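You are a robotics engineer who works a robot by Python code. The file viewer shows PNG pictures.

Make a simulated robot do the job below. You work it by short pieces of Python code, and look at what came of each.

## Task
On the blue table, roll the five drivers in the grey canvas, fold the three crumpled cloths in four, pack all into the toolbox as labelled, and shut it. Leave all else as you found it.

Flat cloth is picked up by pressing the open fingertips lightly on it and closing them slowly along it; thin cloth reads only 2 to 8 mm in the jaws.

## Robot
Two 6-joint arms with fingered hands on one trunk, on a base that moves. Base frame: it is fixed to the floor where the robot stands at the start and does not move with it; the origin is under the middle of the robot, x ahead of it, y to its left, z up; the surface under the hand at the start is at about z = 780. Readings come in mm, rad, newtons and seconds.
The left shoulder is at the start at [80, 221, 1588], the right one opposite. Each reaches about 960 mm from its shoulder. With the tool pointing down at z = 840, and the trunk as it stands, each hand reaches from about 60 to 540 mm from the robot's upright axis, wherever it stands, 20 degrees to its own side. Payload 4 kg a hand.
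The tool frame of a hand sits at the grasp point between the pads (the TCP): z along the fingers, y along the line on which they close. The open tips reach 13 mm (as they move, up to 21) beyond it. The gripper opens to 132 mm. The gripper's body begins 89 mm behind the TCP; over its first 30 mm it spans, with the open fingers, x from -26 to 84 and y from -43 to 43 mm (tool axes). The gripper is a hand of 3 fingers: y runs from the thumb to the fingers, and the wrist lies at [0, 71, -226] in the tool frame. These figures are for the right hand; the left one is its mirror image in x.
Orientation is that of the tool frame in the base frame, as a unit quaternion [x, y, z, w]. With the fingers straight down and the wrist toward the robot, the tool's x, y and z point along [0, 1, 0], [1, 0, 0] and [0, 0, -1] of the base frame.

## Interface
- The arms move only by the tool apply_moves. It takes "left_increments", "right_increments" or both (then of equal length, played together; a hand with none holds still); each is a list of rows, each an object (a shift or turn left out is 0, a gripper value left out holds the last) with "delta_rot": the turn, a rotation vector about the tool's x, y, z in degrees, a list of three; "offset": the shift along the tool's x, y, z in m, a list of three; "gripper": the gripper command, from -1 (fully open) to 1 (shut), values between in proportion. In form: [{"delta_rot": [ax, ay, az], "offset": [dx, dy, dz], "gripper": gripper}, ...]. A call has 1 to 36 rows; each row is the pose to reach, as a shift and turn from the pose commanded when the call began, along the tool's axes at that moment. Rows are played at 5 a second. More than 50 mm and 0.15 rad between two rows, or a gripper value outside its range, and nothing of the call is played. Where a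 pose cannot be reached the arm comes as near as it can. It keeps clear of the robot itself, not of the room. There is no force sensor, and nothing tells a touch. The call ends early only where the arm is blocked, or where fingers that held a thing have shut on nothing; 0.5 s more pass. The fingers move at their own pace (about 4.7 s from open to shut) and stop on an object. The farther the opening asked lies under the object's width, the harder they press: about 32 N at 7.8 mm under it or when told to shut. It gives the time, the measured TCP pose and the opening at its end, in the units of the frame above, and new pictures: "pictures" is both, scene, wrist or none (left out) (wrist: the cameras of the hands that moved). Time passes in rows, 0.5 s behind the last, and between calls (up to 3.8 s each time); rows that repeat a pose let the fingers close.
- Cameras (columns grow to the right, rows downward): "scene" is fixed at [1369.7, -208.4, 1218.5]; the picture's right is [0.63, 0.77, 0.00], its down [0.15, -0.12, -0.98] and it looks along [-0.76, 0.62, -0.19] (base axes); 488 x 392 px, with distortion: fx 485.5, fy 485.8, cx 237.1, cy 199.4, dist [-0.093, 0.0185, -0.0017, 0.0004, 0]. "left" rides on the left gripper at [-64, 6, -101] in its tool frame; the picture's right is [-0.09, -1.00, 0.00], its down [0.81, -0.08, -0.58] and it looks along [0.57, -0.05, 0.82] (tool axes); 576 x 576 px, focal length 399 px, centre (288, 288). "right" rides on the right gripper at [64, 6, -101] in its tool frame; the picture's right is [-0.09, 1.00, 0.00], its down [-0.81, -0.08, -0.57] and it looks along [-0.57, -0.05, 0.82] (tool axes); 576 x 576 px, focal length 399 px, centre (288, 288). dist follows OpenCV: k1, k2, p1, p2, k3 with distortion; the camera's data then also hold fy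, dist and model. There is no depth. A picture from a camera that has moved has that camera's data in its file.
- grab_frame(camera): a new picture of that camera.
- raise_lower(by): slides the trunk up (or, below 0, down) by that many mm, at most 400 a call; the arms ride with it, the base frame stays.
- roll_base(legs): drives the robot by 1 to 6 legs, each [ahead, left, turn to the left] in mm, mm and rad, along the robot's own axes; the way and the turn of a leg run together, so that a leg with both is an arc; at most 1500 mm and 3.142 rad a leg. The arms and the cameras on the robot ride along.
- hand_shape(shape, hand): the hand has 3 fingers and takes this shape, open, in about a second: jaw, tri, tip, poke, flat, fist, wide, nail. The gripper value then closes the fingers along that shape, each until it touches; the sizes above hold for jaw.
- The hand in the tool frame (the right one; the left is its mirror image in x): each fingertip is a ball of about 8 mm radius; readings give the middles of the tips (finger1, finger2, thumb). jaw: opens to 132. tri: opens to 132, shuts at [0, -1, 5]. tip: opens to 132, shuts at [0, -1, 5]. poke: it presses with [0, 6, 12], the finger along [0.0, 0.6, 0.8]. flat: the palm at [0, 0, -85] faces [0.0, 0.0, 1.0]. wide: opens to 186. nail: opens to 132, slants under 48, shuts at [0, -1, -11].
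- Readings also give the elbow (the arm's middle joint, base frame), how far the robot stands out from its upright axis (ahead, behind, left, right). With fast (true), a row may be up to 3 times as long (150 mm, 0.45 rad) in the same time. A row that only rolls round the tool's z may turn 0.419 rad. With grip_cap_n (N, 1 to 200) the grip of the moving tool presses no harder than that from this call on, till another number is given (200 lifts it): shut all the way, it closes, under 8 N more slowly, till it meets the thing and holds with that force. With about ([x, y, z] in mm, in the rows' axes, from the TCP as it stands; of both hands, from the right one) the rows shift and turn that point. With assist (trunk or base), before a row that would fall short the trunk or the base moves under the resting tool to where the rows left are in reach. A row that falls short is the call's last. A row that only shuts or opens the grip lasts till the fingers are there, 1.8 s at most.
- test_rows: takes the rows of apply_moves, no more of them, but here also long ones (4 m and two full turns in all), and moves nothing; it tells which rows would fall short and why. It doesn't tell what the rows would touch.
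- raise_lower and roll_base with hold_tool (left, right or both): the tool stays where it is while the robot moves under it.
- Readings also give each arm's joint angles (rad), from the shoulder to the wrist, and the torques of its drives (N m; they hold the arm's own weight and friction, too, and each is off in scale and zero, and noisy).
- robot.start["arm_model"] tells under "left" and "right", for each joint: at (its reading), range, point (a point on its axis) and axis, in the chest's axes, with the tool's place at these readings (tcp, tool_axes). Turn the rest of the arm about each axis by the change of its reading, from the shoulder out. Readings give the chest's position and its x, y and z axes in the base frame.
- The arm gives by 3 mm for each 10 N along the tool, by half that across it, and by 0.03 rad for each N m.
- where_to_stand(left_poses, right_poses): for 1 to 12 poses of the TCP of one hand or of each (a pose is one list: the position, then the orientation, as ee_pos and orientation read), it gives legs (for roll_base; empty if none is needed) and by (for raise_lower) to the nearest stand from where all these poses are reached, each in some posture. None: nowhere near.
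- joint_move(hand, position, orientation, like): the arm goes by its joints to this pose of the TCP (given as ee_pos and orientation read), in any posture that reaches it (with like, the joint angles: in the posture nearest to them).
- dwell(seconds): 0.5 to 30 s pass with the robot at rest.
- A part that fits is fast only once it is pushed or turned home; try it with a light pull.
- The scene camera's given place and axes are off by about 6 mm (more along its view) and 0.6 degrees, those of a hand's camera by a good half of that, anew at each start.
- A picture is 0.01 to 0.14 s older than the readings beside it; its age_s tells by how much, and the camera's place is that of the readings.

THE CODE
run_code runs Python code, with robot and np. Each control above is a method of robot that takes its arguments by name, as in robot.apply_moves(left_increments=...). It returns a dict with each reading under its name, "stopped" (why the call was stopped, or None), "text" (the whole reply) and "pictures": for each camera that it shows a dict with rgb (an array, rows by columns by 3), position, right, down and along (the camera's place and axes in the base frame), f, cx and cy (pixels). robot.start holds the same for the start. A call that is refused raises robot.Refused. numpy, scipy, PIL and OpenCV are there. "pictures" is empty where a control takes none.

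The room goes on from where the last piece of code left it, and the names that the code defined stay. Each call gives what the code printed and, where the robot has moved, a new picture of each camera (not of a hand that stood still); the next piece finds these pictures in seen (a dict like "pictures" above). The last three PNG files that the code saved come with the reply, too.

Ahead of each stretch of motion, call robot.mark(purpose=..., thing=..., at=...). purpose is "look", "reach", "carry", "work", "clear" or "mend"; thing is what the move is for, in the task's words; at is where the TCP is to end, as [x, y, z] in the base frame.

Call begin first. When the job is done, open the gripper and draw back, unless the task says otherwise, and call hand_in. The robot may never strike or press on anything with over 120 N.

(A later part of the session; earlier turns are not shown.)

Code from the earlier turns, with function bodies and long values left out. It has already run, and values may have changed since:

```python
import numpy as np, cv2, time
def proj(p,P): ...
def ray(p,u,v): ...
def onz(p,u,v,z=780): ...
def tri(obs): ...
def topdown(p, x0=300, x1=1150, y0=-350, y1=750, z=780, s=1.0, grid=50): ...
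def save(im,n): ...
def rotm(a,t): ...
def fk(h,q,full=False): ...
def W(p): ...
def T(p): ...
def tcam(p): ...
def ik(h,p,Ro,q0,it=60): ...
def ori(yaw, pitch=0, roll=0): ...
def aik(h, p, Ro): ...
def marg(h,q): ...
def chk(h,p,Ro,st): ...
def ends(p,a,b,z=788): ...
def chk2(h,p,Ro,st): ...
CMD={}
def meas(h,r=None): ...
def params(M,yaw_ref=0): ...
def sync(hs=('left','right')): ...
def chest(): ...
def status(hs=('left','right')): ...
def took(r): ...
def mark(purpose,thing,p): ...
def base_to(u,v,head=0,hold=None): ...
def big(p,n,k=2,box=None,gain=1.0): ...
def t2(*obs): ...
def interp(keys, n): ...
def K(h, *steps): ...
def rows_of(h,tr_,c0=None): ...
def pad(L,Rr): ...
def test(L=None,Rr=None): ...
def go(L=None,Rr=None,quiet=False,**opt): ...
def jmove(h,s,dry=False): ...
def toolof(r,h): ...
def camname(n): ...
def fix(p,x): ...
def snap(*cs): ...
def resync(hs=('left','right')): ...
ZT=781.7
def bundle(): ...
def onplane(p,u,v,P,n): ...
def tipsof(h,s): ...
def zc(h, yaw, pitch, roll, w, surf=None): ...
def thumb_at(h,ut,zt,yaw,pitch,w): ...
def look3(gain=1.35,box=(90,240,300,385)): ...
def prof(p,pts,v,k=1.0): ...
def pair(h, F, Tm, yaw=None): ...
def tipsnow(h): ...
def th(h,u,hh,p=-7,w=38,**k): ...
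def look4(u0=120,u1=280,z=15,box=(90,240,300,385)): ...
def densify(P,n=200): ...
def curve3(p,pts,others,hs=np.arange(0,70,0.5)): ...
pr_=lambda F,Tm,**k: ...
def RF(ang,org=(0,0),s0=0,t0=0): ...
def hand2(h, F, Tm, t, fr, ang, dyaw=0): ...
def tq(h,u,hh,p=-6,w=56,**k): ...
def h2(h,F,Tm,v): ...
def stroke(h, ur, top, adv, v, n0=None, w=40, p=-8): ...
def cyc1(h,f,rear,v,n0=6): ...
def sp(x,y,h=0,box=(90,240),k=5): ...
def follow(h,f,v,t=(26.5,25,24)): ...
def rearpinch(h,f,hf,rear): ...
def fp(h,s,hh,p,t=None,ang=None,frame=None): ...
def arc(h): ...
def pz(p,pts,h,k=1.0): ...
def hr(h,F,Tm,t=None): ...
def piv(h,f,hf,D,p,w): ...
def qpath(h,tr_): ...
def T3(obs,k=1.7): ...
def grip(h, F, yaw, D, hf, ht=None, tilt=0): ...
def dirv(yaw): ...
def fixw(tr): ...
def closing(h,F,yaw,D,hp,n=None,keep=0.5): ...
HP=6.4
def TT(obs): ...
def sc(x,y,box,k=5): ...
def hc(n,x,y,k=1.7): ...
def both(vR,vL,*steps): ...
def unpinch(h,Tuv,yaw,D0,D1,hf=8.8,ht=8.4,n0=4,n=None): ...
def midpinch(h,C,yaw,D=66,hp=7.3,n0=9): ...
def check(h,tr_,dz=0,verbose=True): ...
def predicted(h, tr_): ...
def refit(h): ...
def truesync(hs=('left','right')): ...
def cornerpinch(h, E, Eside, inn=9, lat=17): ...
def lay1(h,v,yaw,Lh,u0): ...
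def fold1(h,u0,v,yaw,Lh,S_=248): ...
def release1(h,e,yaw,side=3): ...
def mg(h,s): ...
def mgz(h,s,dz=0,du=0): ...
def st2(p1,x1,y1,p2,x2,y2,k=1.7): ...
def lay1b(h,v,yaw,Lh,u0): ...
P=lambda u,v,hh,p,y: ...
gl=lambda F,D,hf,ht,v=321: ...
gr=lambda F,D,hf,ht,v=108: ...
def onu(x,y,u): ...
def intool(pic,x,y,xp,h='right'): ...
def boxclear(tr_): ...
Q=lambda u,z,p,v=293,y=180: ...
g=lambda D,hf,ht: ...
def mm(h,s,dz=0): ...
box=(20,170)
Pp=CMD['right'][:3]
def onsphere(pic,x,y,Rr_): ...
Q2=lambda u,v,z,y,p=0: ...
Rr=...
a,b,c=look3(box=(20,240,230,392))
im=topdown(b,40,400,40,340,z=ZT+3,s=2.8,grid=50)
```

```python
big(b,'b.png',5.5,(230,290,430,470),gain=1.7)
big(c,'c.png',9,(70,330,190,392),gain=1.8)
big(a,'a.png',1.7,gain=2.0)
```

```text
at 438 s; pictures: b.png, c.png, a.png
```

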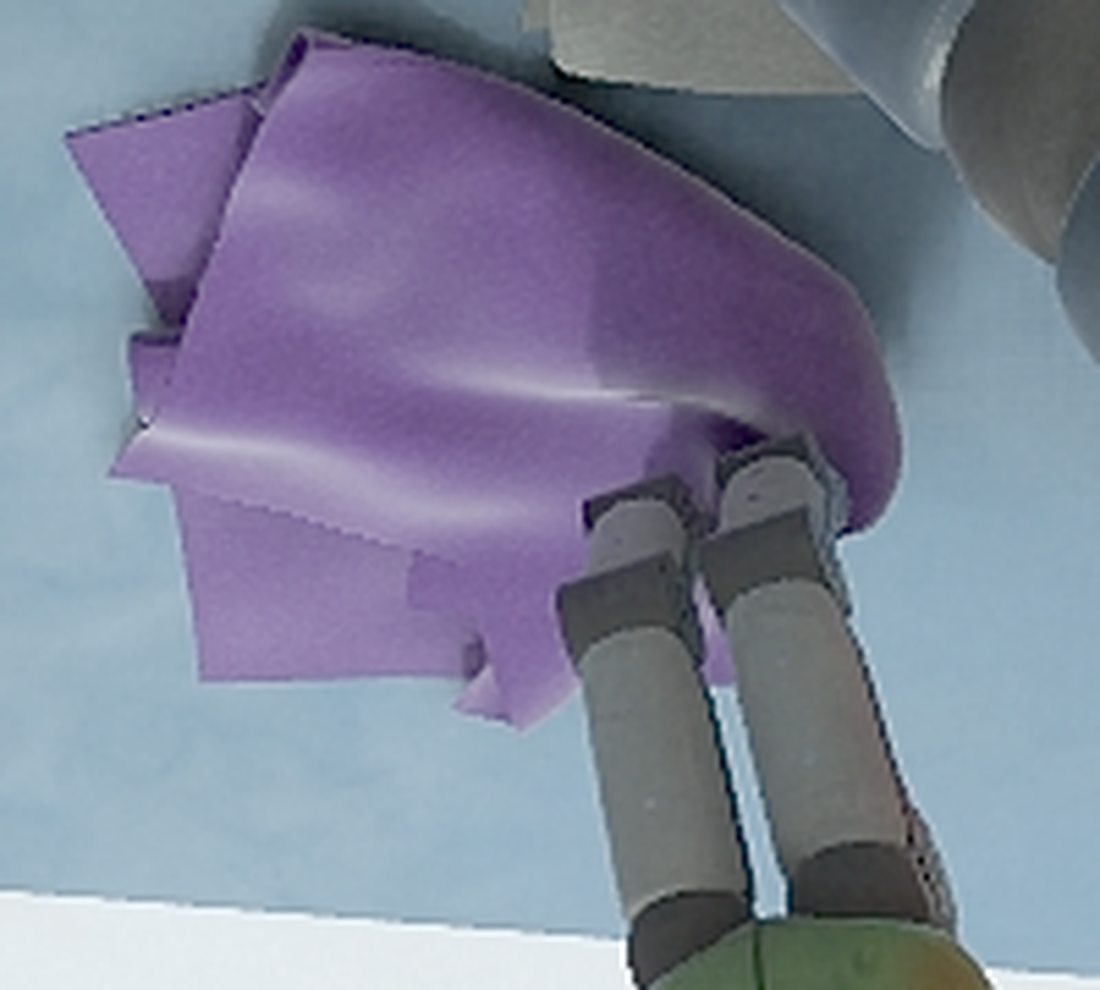

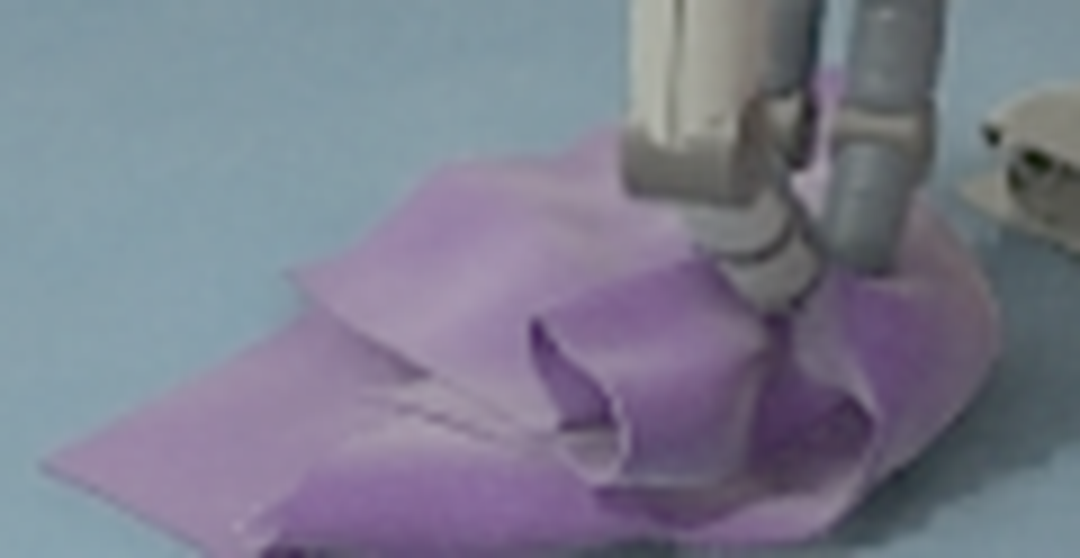

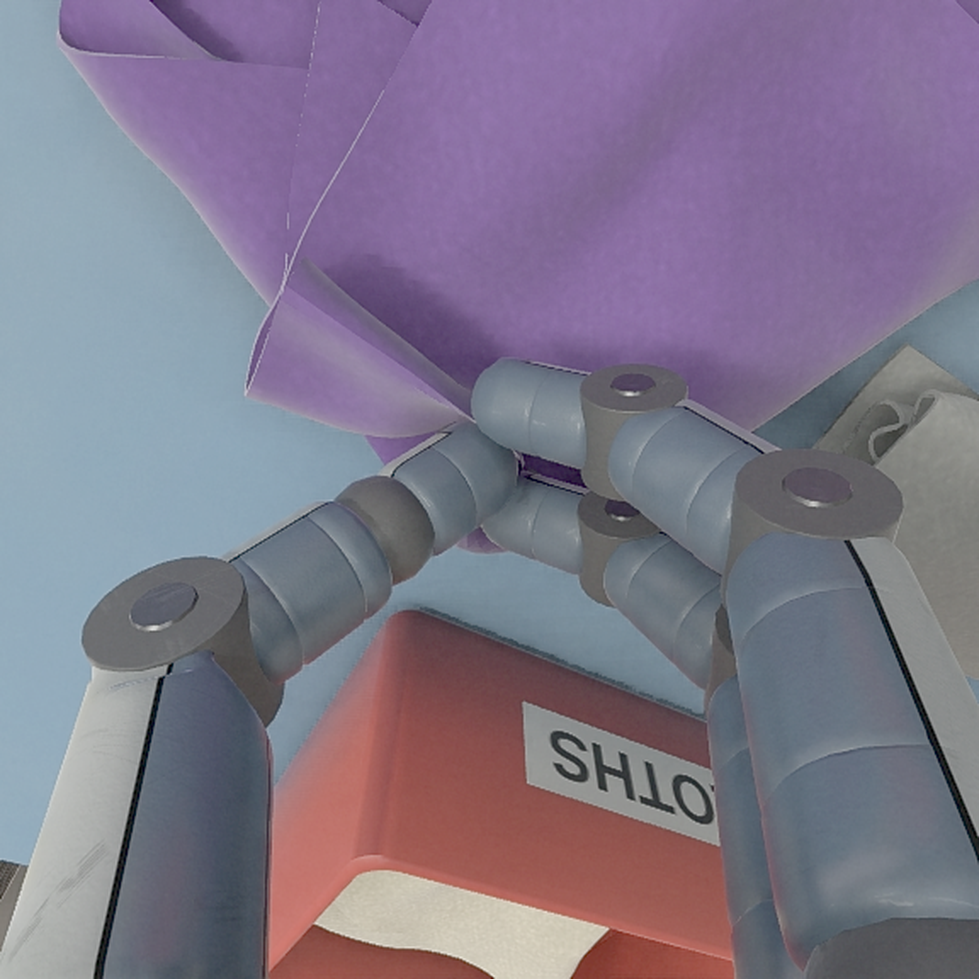

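```python
Rr=K('right',(7,Q2(362,150,895,145)))
L=K('left',(10,grip('left',[190,250],-172,64,75,100)))
print(check('left',L),check('right',Rr),L[-1],np.linalg.norm(L[-1][:3]-Rr[-1][:3]))
go(L,Rr)
a,b,c=look3(box=(20,240,230,392))
```

```text
left: 10 rows, step 26 mm 0.052 rad, margin 0.46, dq 0.13, elbow v 585, bad []
right: 7 rows, step 17 mm 0.065 rad, margin 0.73, dq 0.11, elbow v 153, bad []
True True [ 217.2  253.8  873.1 -171.4   21.9    3.2   47.8] 179.53506345706992
left: 10 rows, step 26 mm 0.052 rad, margin 0.46, dq 0.13, elbow v 585, bad []
right: 10 rows, step 17 mm 0.065 rad, margin 0.73, dq 0.11, elbow v 153, bad []
left: at [216.7 251.8 874.1] ang [-171.3   22.1    3.2] err [-0.4 -2.   1. ] [ 0.1  0.2 -0. ] w 48.5 (cmd 48) tips [[-12.5, 32.2, 5.8], [11.2, 31.7, 6.1], [0.3, -33.6, 3.9]]
    q [-1.072, 0.037, 0.0, 1.408, -1.101, -1.194, -1.623] tq [-2.22, 13.43, 0.24, 9.54, -0.82, 0.07, 0.03]
right: at [361.7 149.  895.2] ang [144.8   0.   -0.1] err [-0.3 -1.   0.2] [-0.2  0.  -0.1] w 5.6 (cmd 0) tips [[12.2, 5.6, 2.5], [-11.9, 4.2, 1.4], [-0.4, -3.4, 0.7]]
    q [-0.147, 0.119, 0.0, 1.501, -0.517, -1.127, -2.274] tq [0.31, 8.45, -0.28, 7.37, -0.08, 0.11, -0.02]
t 440.3 chest [-196.8  348.5 1510.8] stopped None
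at 440 s; pictures: scene, right, left, a.png, b.png, c.png
```

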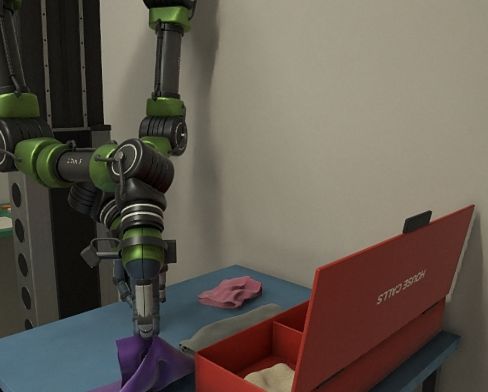

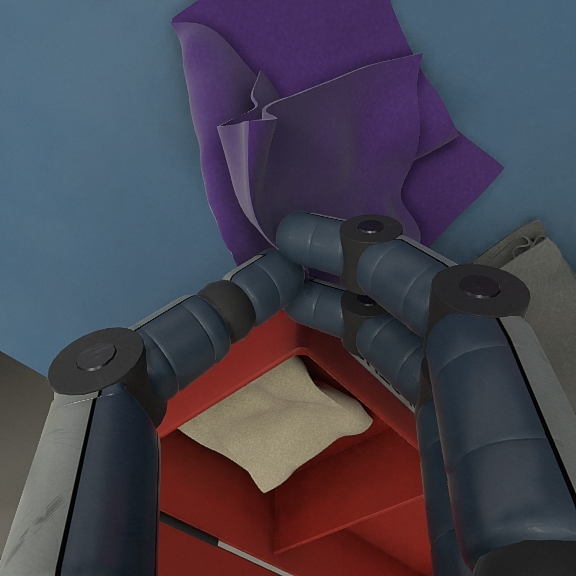

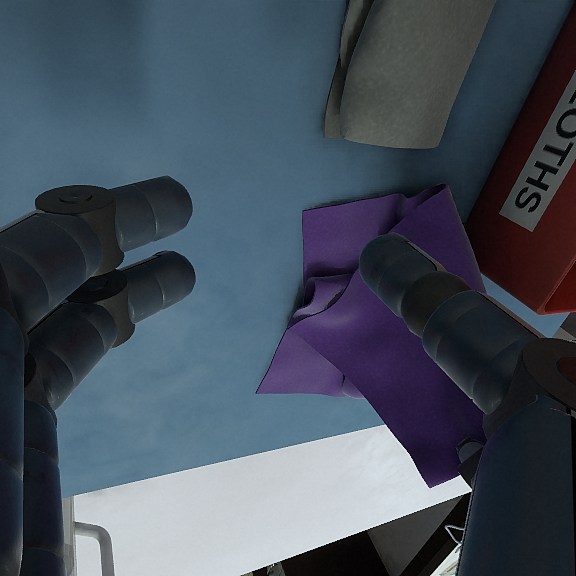

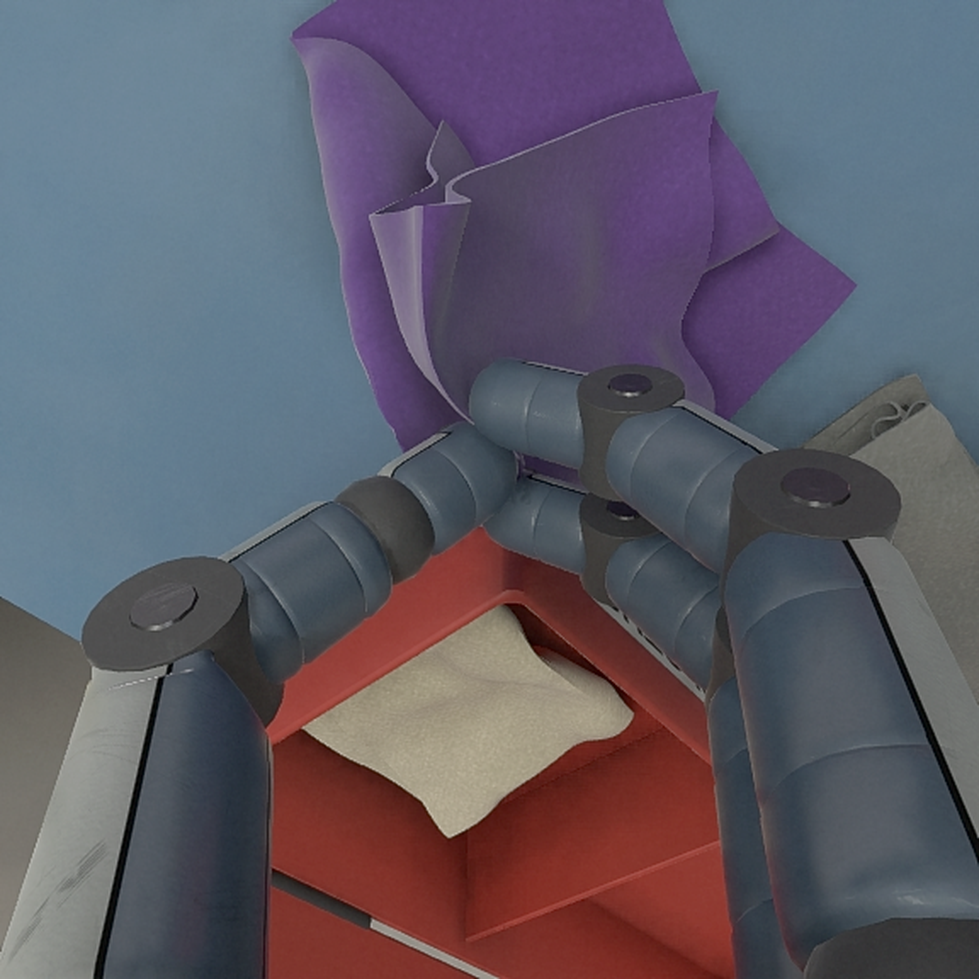

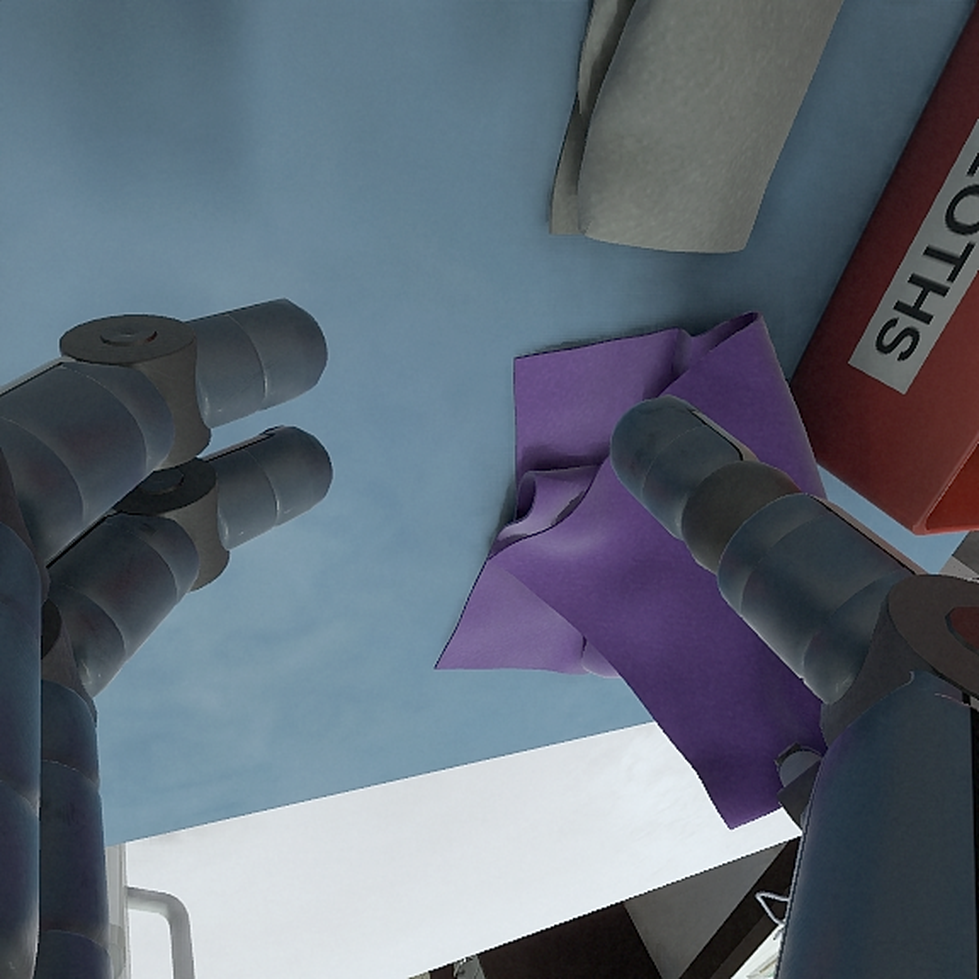

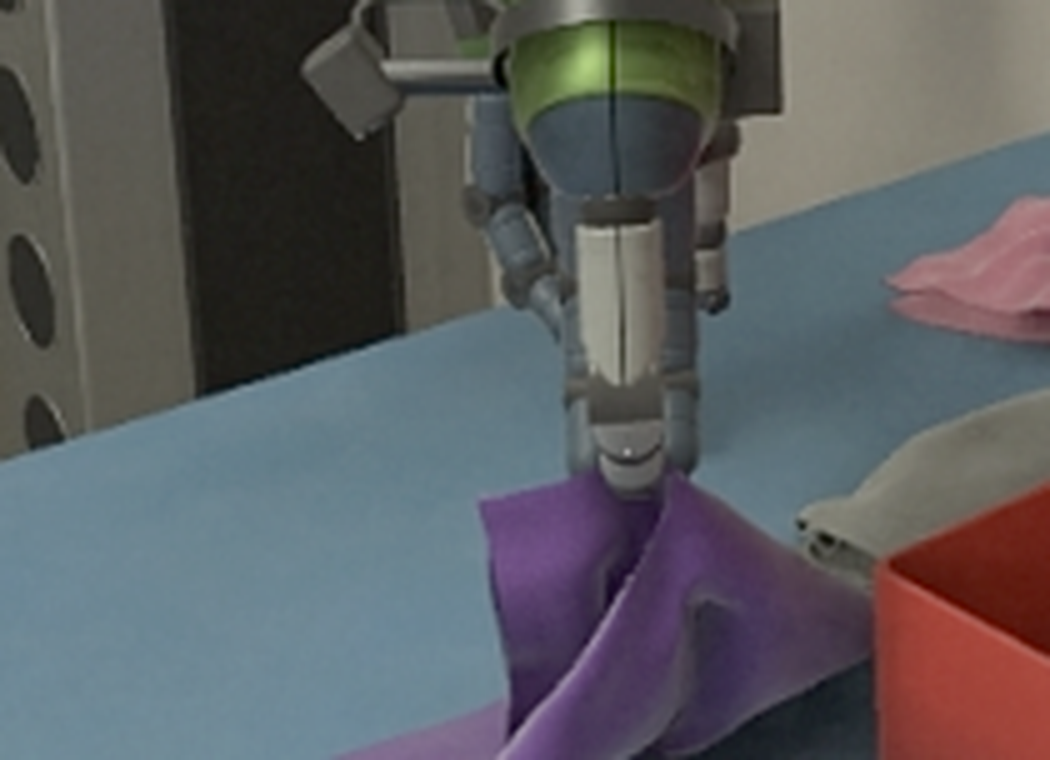

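```python
print('C1a',pz(b,[(514,358),(680,329),(517,470),(660,392),(600,462)],1,1.7),pz(a,[(857,285),(735,410),(780,228)],1,1.7))
print('C1b',pz(b,[(436,668),(583,672),(487,560)],1,1.7),pz(a,[(292,38),(330,3),(668,10)],1,1.7))
im=topdown(b,200,420,20,300,z=ZT+2,s=3.5,grid=50); save(np.clip(im*1.6,0,255).astype(np.uint8),'b.png')
im=topdown(a,200,420,20,300,z=ZT+2,s=3.5,grid=50); save(np.clip(im*1.8,0,255).astype(np.uint8),'a.png')
```

```text
C1a [[272.0, 230.0], [333.0, 245.0], [285.0, 188.0], [335.0, 221.0], [320.0, 191.0]] [[275.0, 227.0], [327.0, 242.0], [285.0, 195.0]]
C1b [[273.0, 88.0], [355.0, 68.0], [283.0, 146.0]] [[361.0, 66.0], [348.0, 68.0], [282.0, 126.0]]
at 440 s; pictures: b.png, a.png
```

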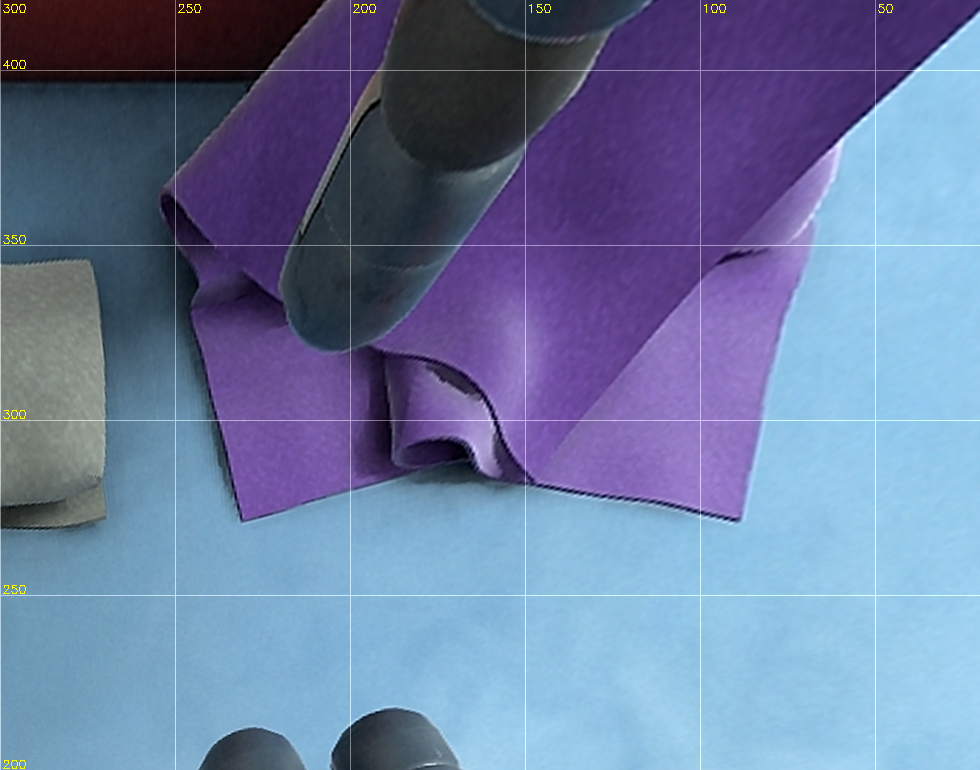

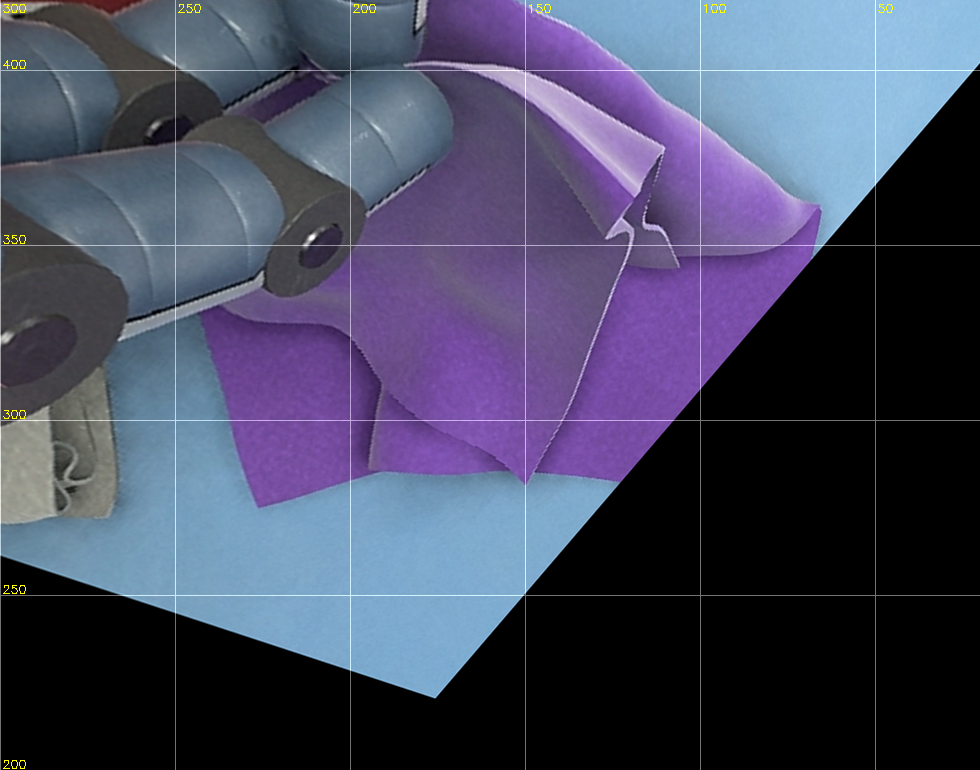

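```python
yl=-168
L=K('left',(5,grip('left',[286,215],yl,64,28,54)),(3,grip('left',[287,214],yl,64,7.3,33)),(1,{}),(7,grip('left',[197,232],yl,64,7.3,33)),(4,grip('left',[192,236],yl,62,48,52)))
print(check('left',L)); print(test(L,None))
```

```text
left: 20 rows, step 29 mm 0.118 rad, margin 0.28, dq 0.16, elbow v 510, bad []
True
left: 20 rows, step 29 mm 0.118 rad, margin 0.28, dq 0.16, elbow v 510, bad []
every row is in reach
left fingertips at the last pose, as now bent (base frame): [[599.0, 173.0, 830.0], [607.0, 150.0, 830.0], [665.0, 182.0, 834.0]]
None
at 440 s; pictures: scene
```

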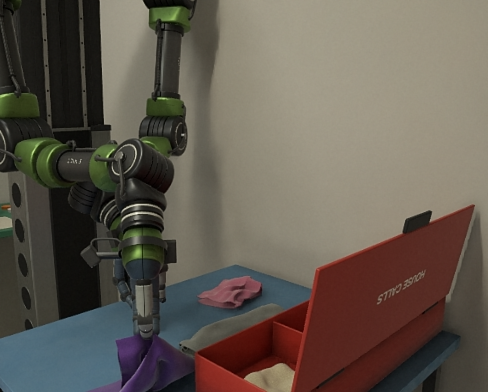

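```python
mark('mend','purple cloth',L[-1])
go(L,None)
a,b,c=look3(box=(20,240,230,392))
im=topdown(b,140,400,20,320,z=ZT+2,s=3.2,grid=50); save(np.clip(im*1.6,0,255).astype(np.uint8),'c.png')
```

```text
left: 20 rows, step 29 mm 0.118 rad, margin 0.28, dq 0.16, elbow v 510, bad []
left: at [221.6 241.2 835. ] ang [-167.9    3.6    0.8] err [-0.1 -1.1 -1.1] [0.1 0.9 0.2] w 46.9 (cmd 46) tips [[-12.0, 31.1, 4.6], [12.1, 31.0, 5.0], [0.3, -33.6, 3.9]]
    q [-0.935, 0.164, 0.0, 1.251, -0.756, -1.166, -1.775] tq [-2.7, 16.7, 0.21, 9.73, -0.54, 0.02, -0.02]
t 445.5 chest [-196.5  348.2 1510.7] stopped None
at 445 s; pictures: scene, left, a.png, b.png, c.png
```

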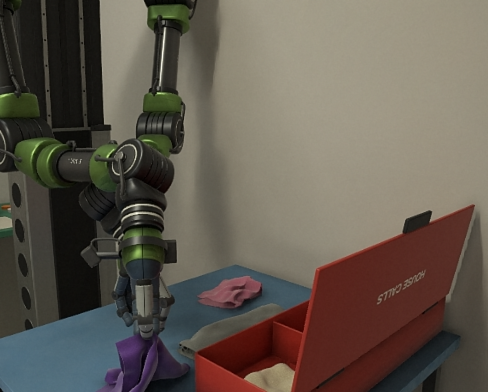

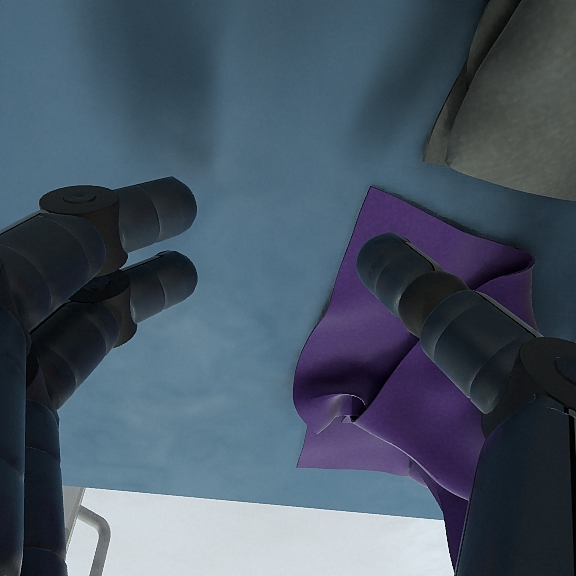

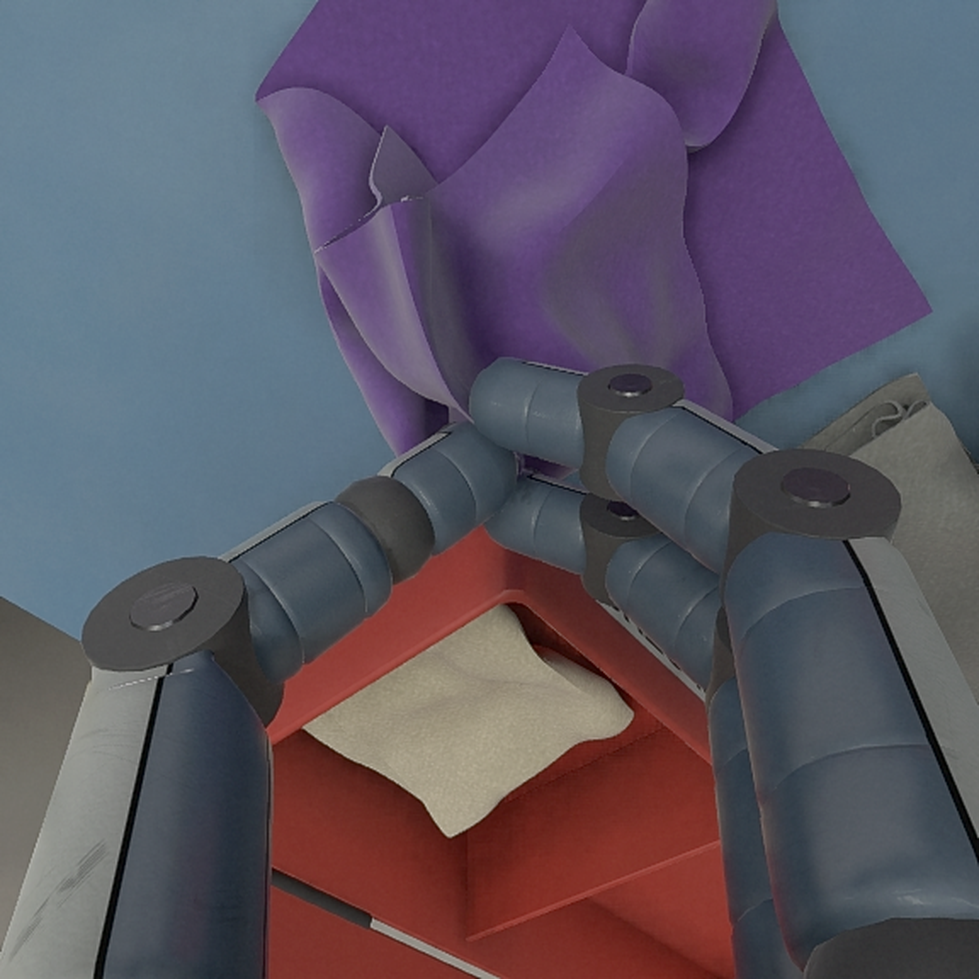

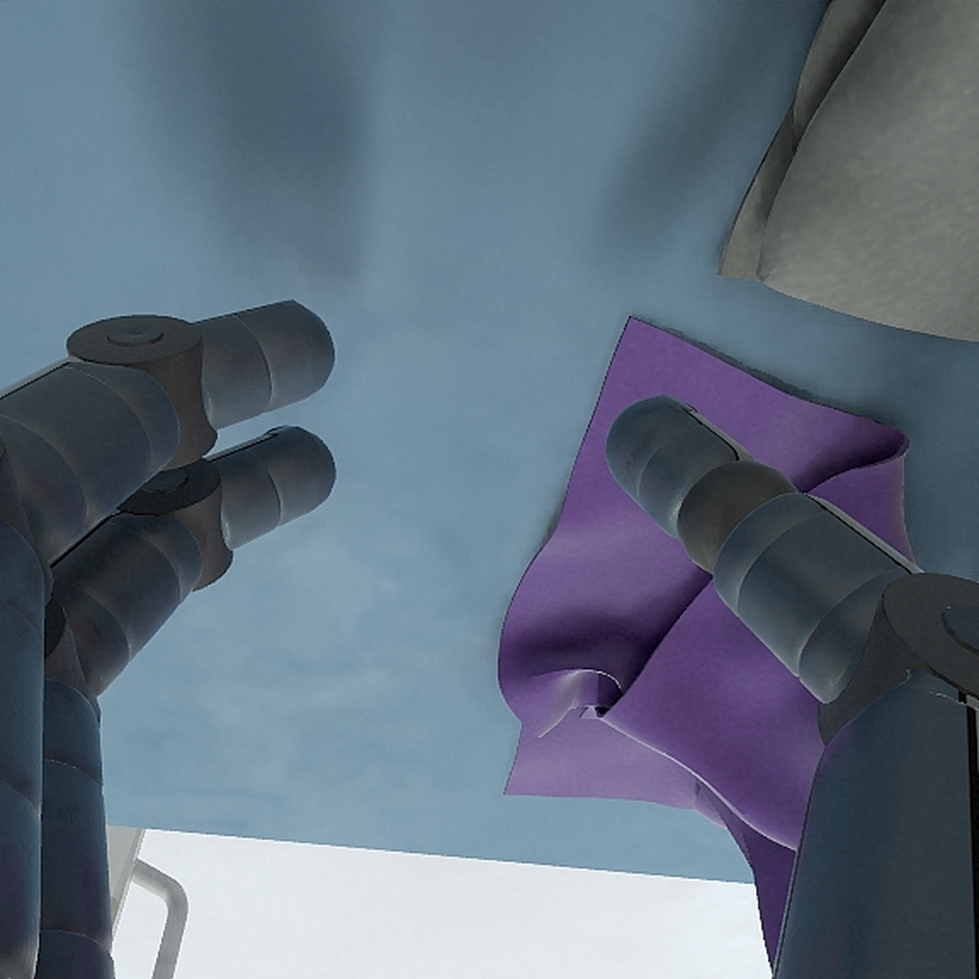

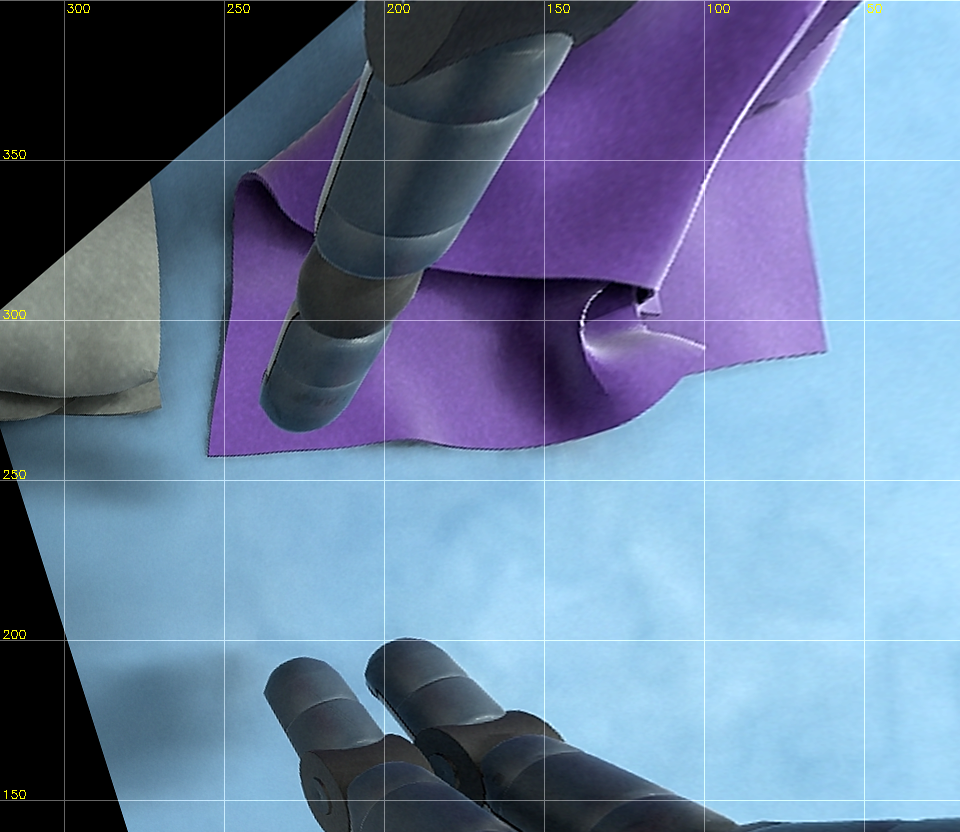

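```python
Rr=K('right',(6,Q2(372,120,893,150)))
L=K('left',(7,grip('left',[250,238],-186,62,32,32)))
print(check('left',L),check('right',Rr))
mark('reach','purple cloth',L[-1])
go(L,Rr)
a,b,c=look3(box=(20,240,230,392))
im=topdown(b,200,400,20,320,z=ZT+2,s=3.2,grid=50); save(np.clip(im*1.6,0,255).astype(np.uint8),'c.png')
```

```text
left: 7 rows, step 11 mm 0.059 rad, margin 0.73, dq 0.07, elbow v 486, bad []
right: 6 rows, step 7 mm 0.019 rad, margin 0.56, dq 0.04, elbow v 139, bad []
True True
left: 7 rows, step 11 mm 0.059 rad, margin 0.73, dq 0.07, elbow v 486, bad []
right: 7 rows, step 7 mm 0.019 rad, margin 0.56, dq 0.04, elbow v 139, bad []
left: at [281.1 233.8 817.5] ang [-185.8    0.2   -0. ] err [ 0.6 -1.  -0.6] [ 0.2  1.1 -0.1] w 46.9 (cmd 46) tips [[-12.0, 31.1, 4.6], [12.1, 31.0, 5.0], [0.3, -33.6, 3.9]]
    q [-0.787, 0.281, 0.0, 1.054, -0.578, -0.843, -2.175] tq [-2.51, 19.68, 0.2, 9.13, -0.36, 0.2, 0.08]
right: at [372.  120.2 893.9] ang [149.7   0.1  -0.5] err [0.  0.2 0.9] [-0.3  0.1 -0.5] w 5.6 (cmd 0) tips [[12.2, 5.6, 2.5], [-11.5, 4.5, 3.6], [-0.4, -3.4, 0.7]]
    q [-0.068, 0.127, 0.0, 1.487, -0.438, -1.047, -2.435] tq [0.72, 9.32, -0.58, 7.43, -0.21, 0.09, -0.01]
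t 447.9 chest [-196.1  348.  1510.7] stopped None
at 448 s; pictures: scene, right, left, a.png, b.png, c.png
```

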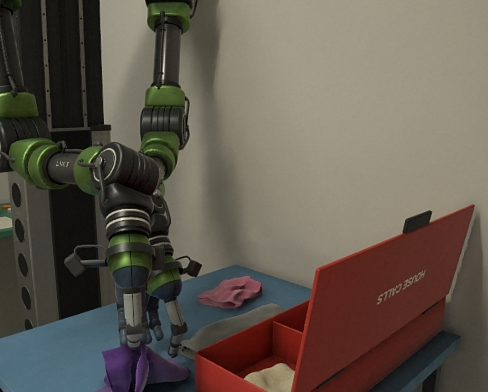

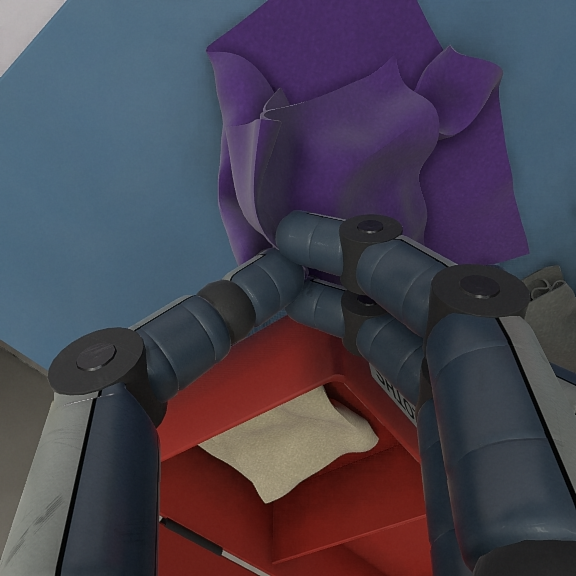

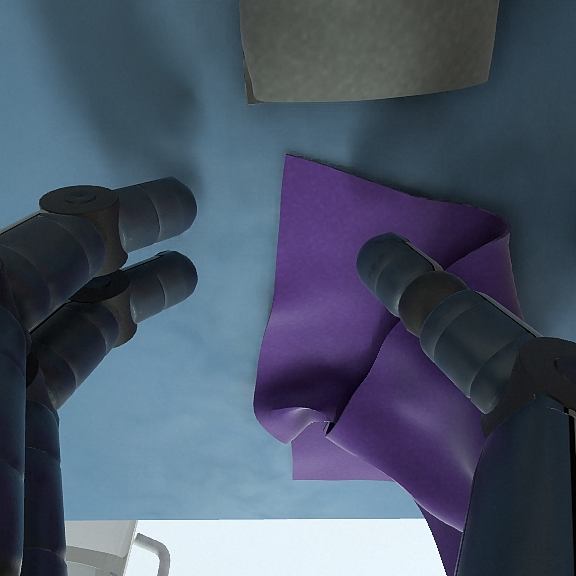

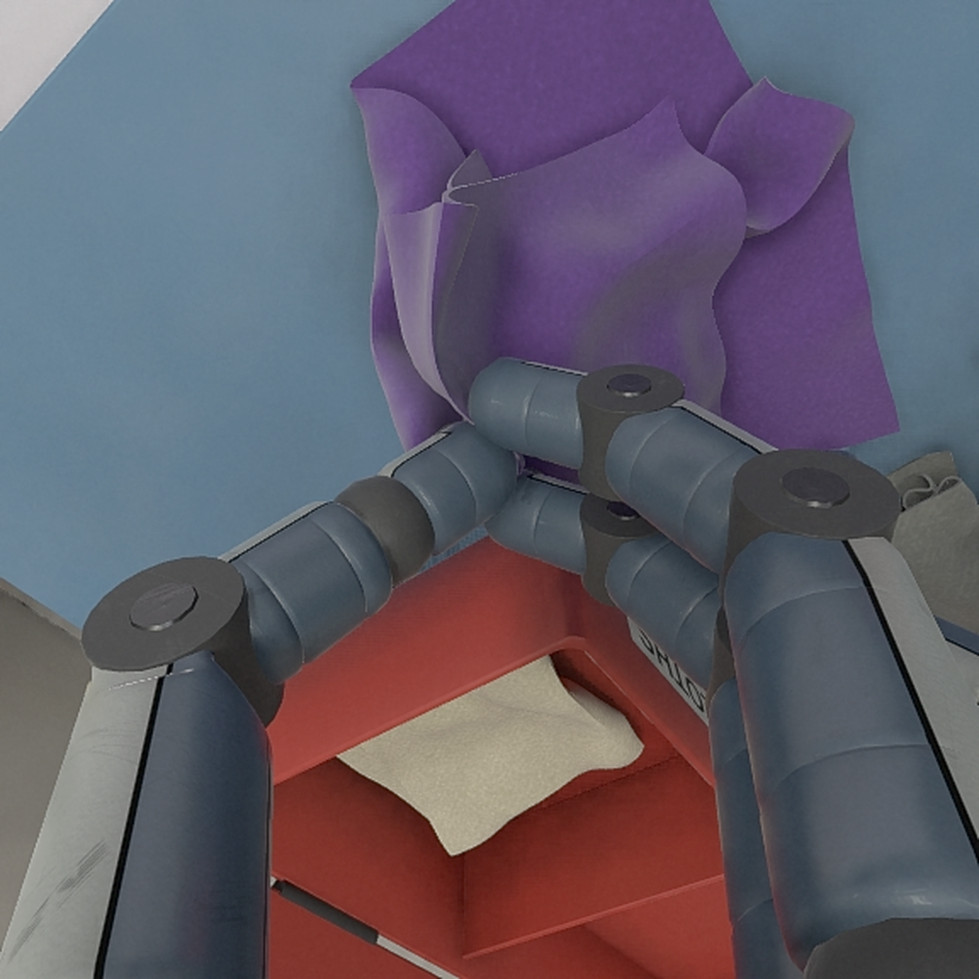

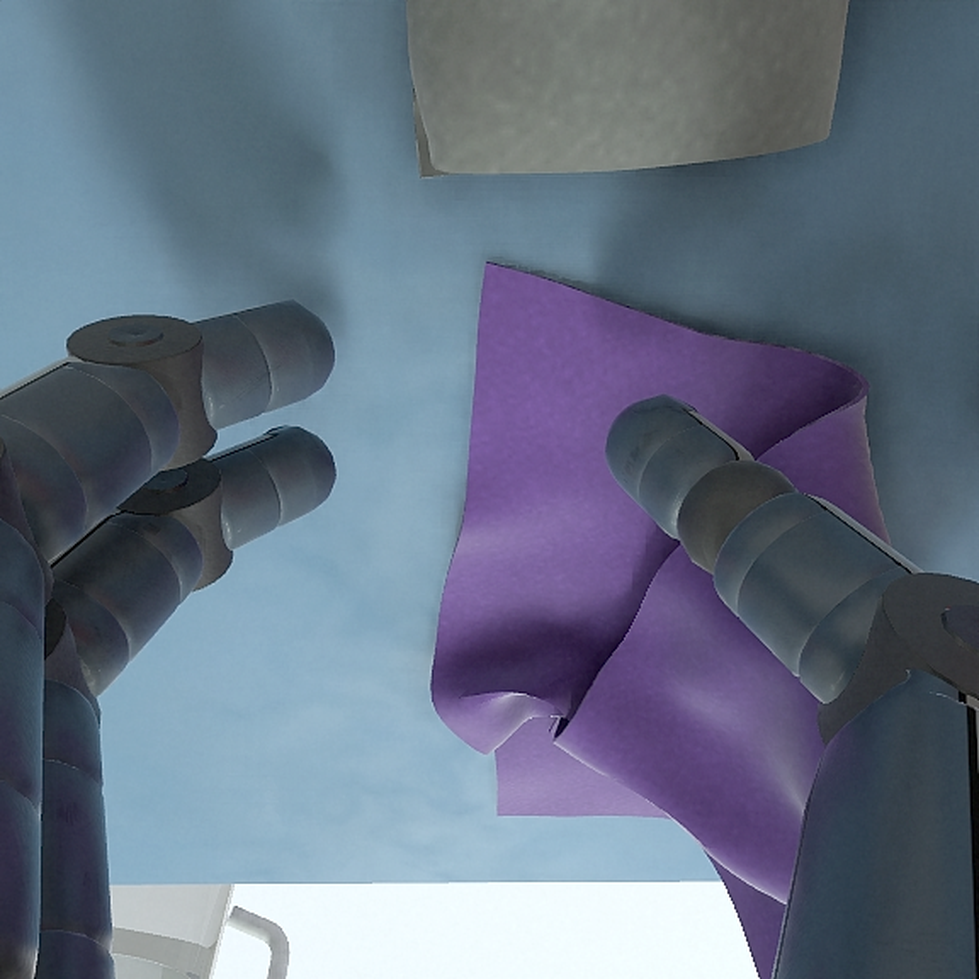

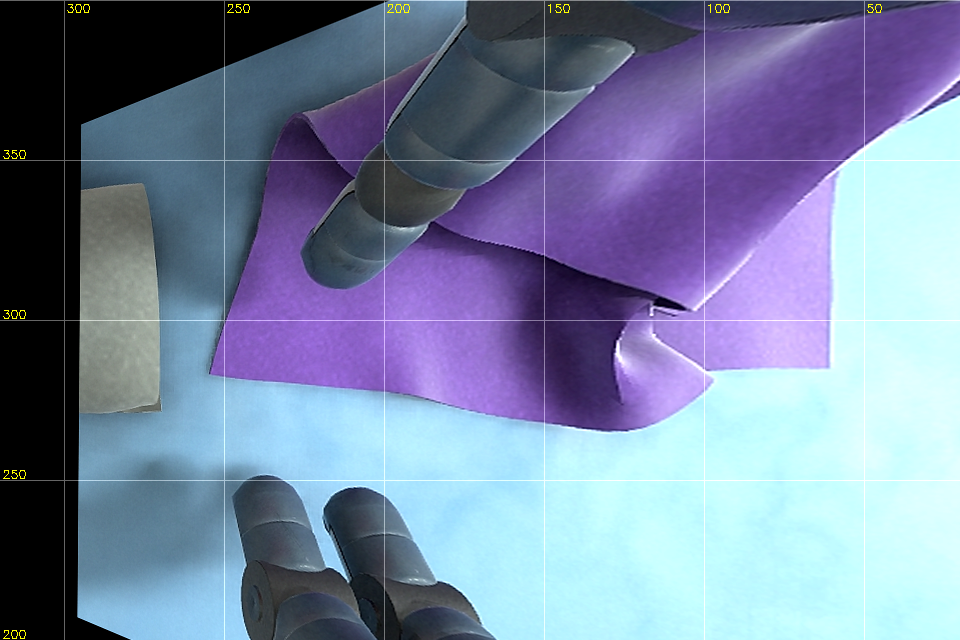

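```python
Fl=np.array([289.,236.]);yl=-191;D=62
L=fixw(K('left',(3,grip('left',[268,239],-189,D,13)),(3,grip('left',Fl,yl,D,10.8,10.6)),(2,grip('left',Fl,yl,D,HP,HP-0.5)),(1,{}),*closing('left',Fl,yl,D,HP)))
print(check('left',L),boxclear(L))
mark('reach','purple cloth',L[-1])
go(L,None,grip_cap_n=25)
print(tipsnow('left'))
a,b,c=look3(box=(20,240,230,392))
```

```text
left: 20 rows, step 10 mm 0.020 rad, margin 0.37, dq 0.07, elbow v 464, bad []
True {'front': np.float64(17.0), 'front2': np.float64(13.0), 'back': np.float64(193.0), 'lid': np.float64(197.4)}
left: 20 rows, step 10 mm 0.020 rad, margin 0.37, dq 0.07, elbow v 464, bad []
left: at [320.5 229.1 792.9] ang [-191.    -1.8    0.7] err [ 1.2 -1.   0.5] [-0.   0.7  0.2] w 8.3 (cmd 0) tips [[-12.1, 7.8, 3.5], [12.0, 7.2, 3.2], [-0.9, -6.2, -0.5]]
    q [-0.721, 0.457, 0.0, 0.709, -0.552, -0.646, -2.258] tq [-2.0, 21.04, -0.1, 7.46, -0.22, -0.06, 0.02]
t 452.3 chest [-196.1  347.9 1510.7] stopped None
[[315.0, 242.5, 8.0], [311.0, 218.7, 8.2], [326.7, 228.8, 11.5]]
at 453 s; pictures: scene, left, a.png, b.png, c.png
```

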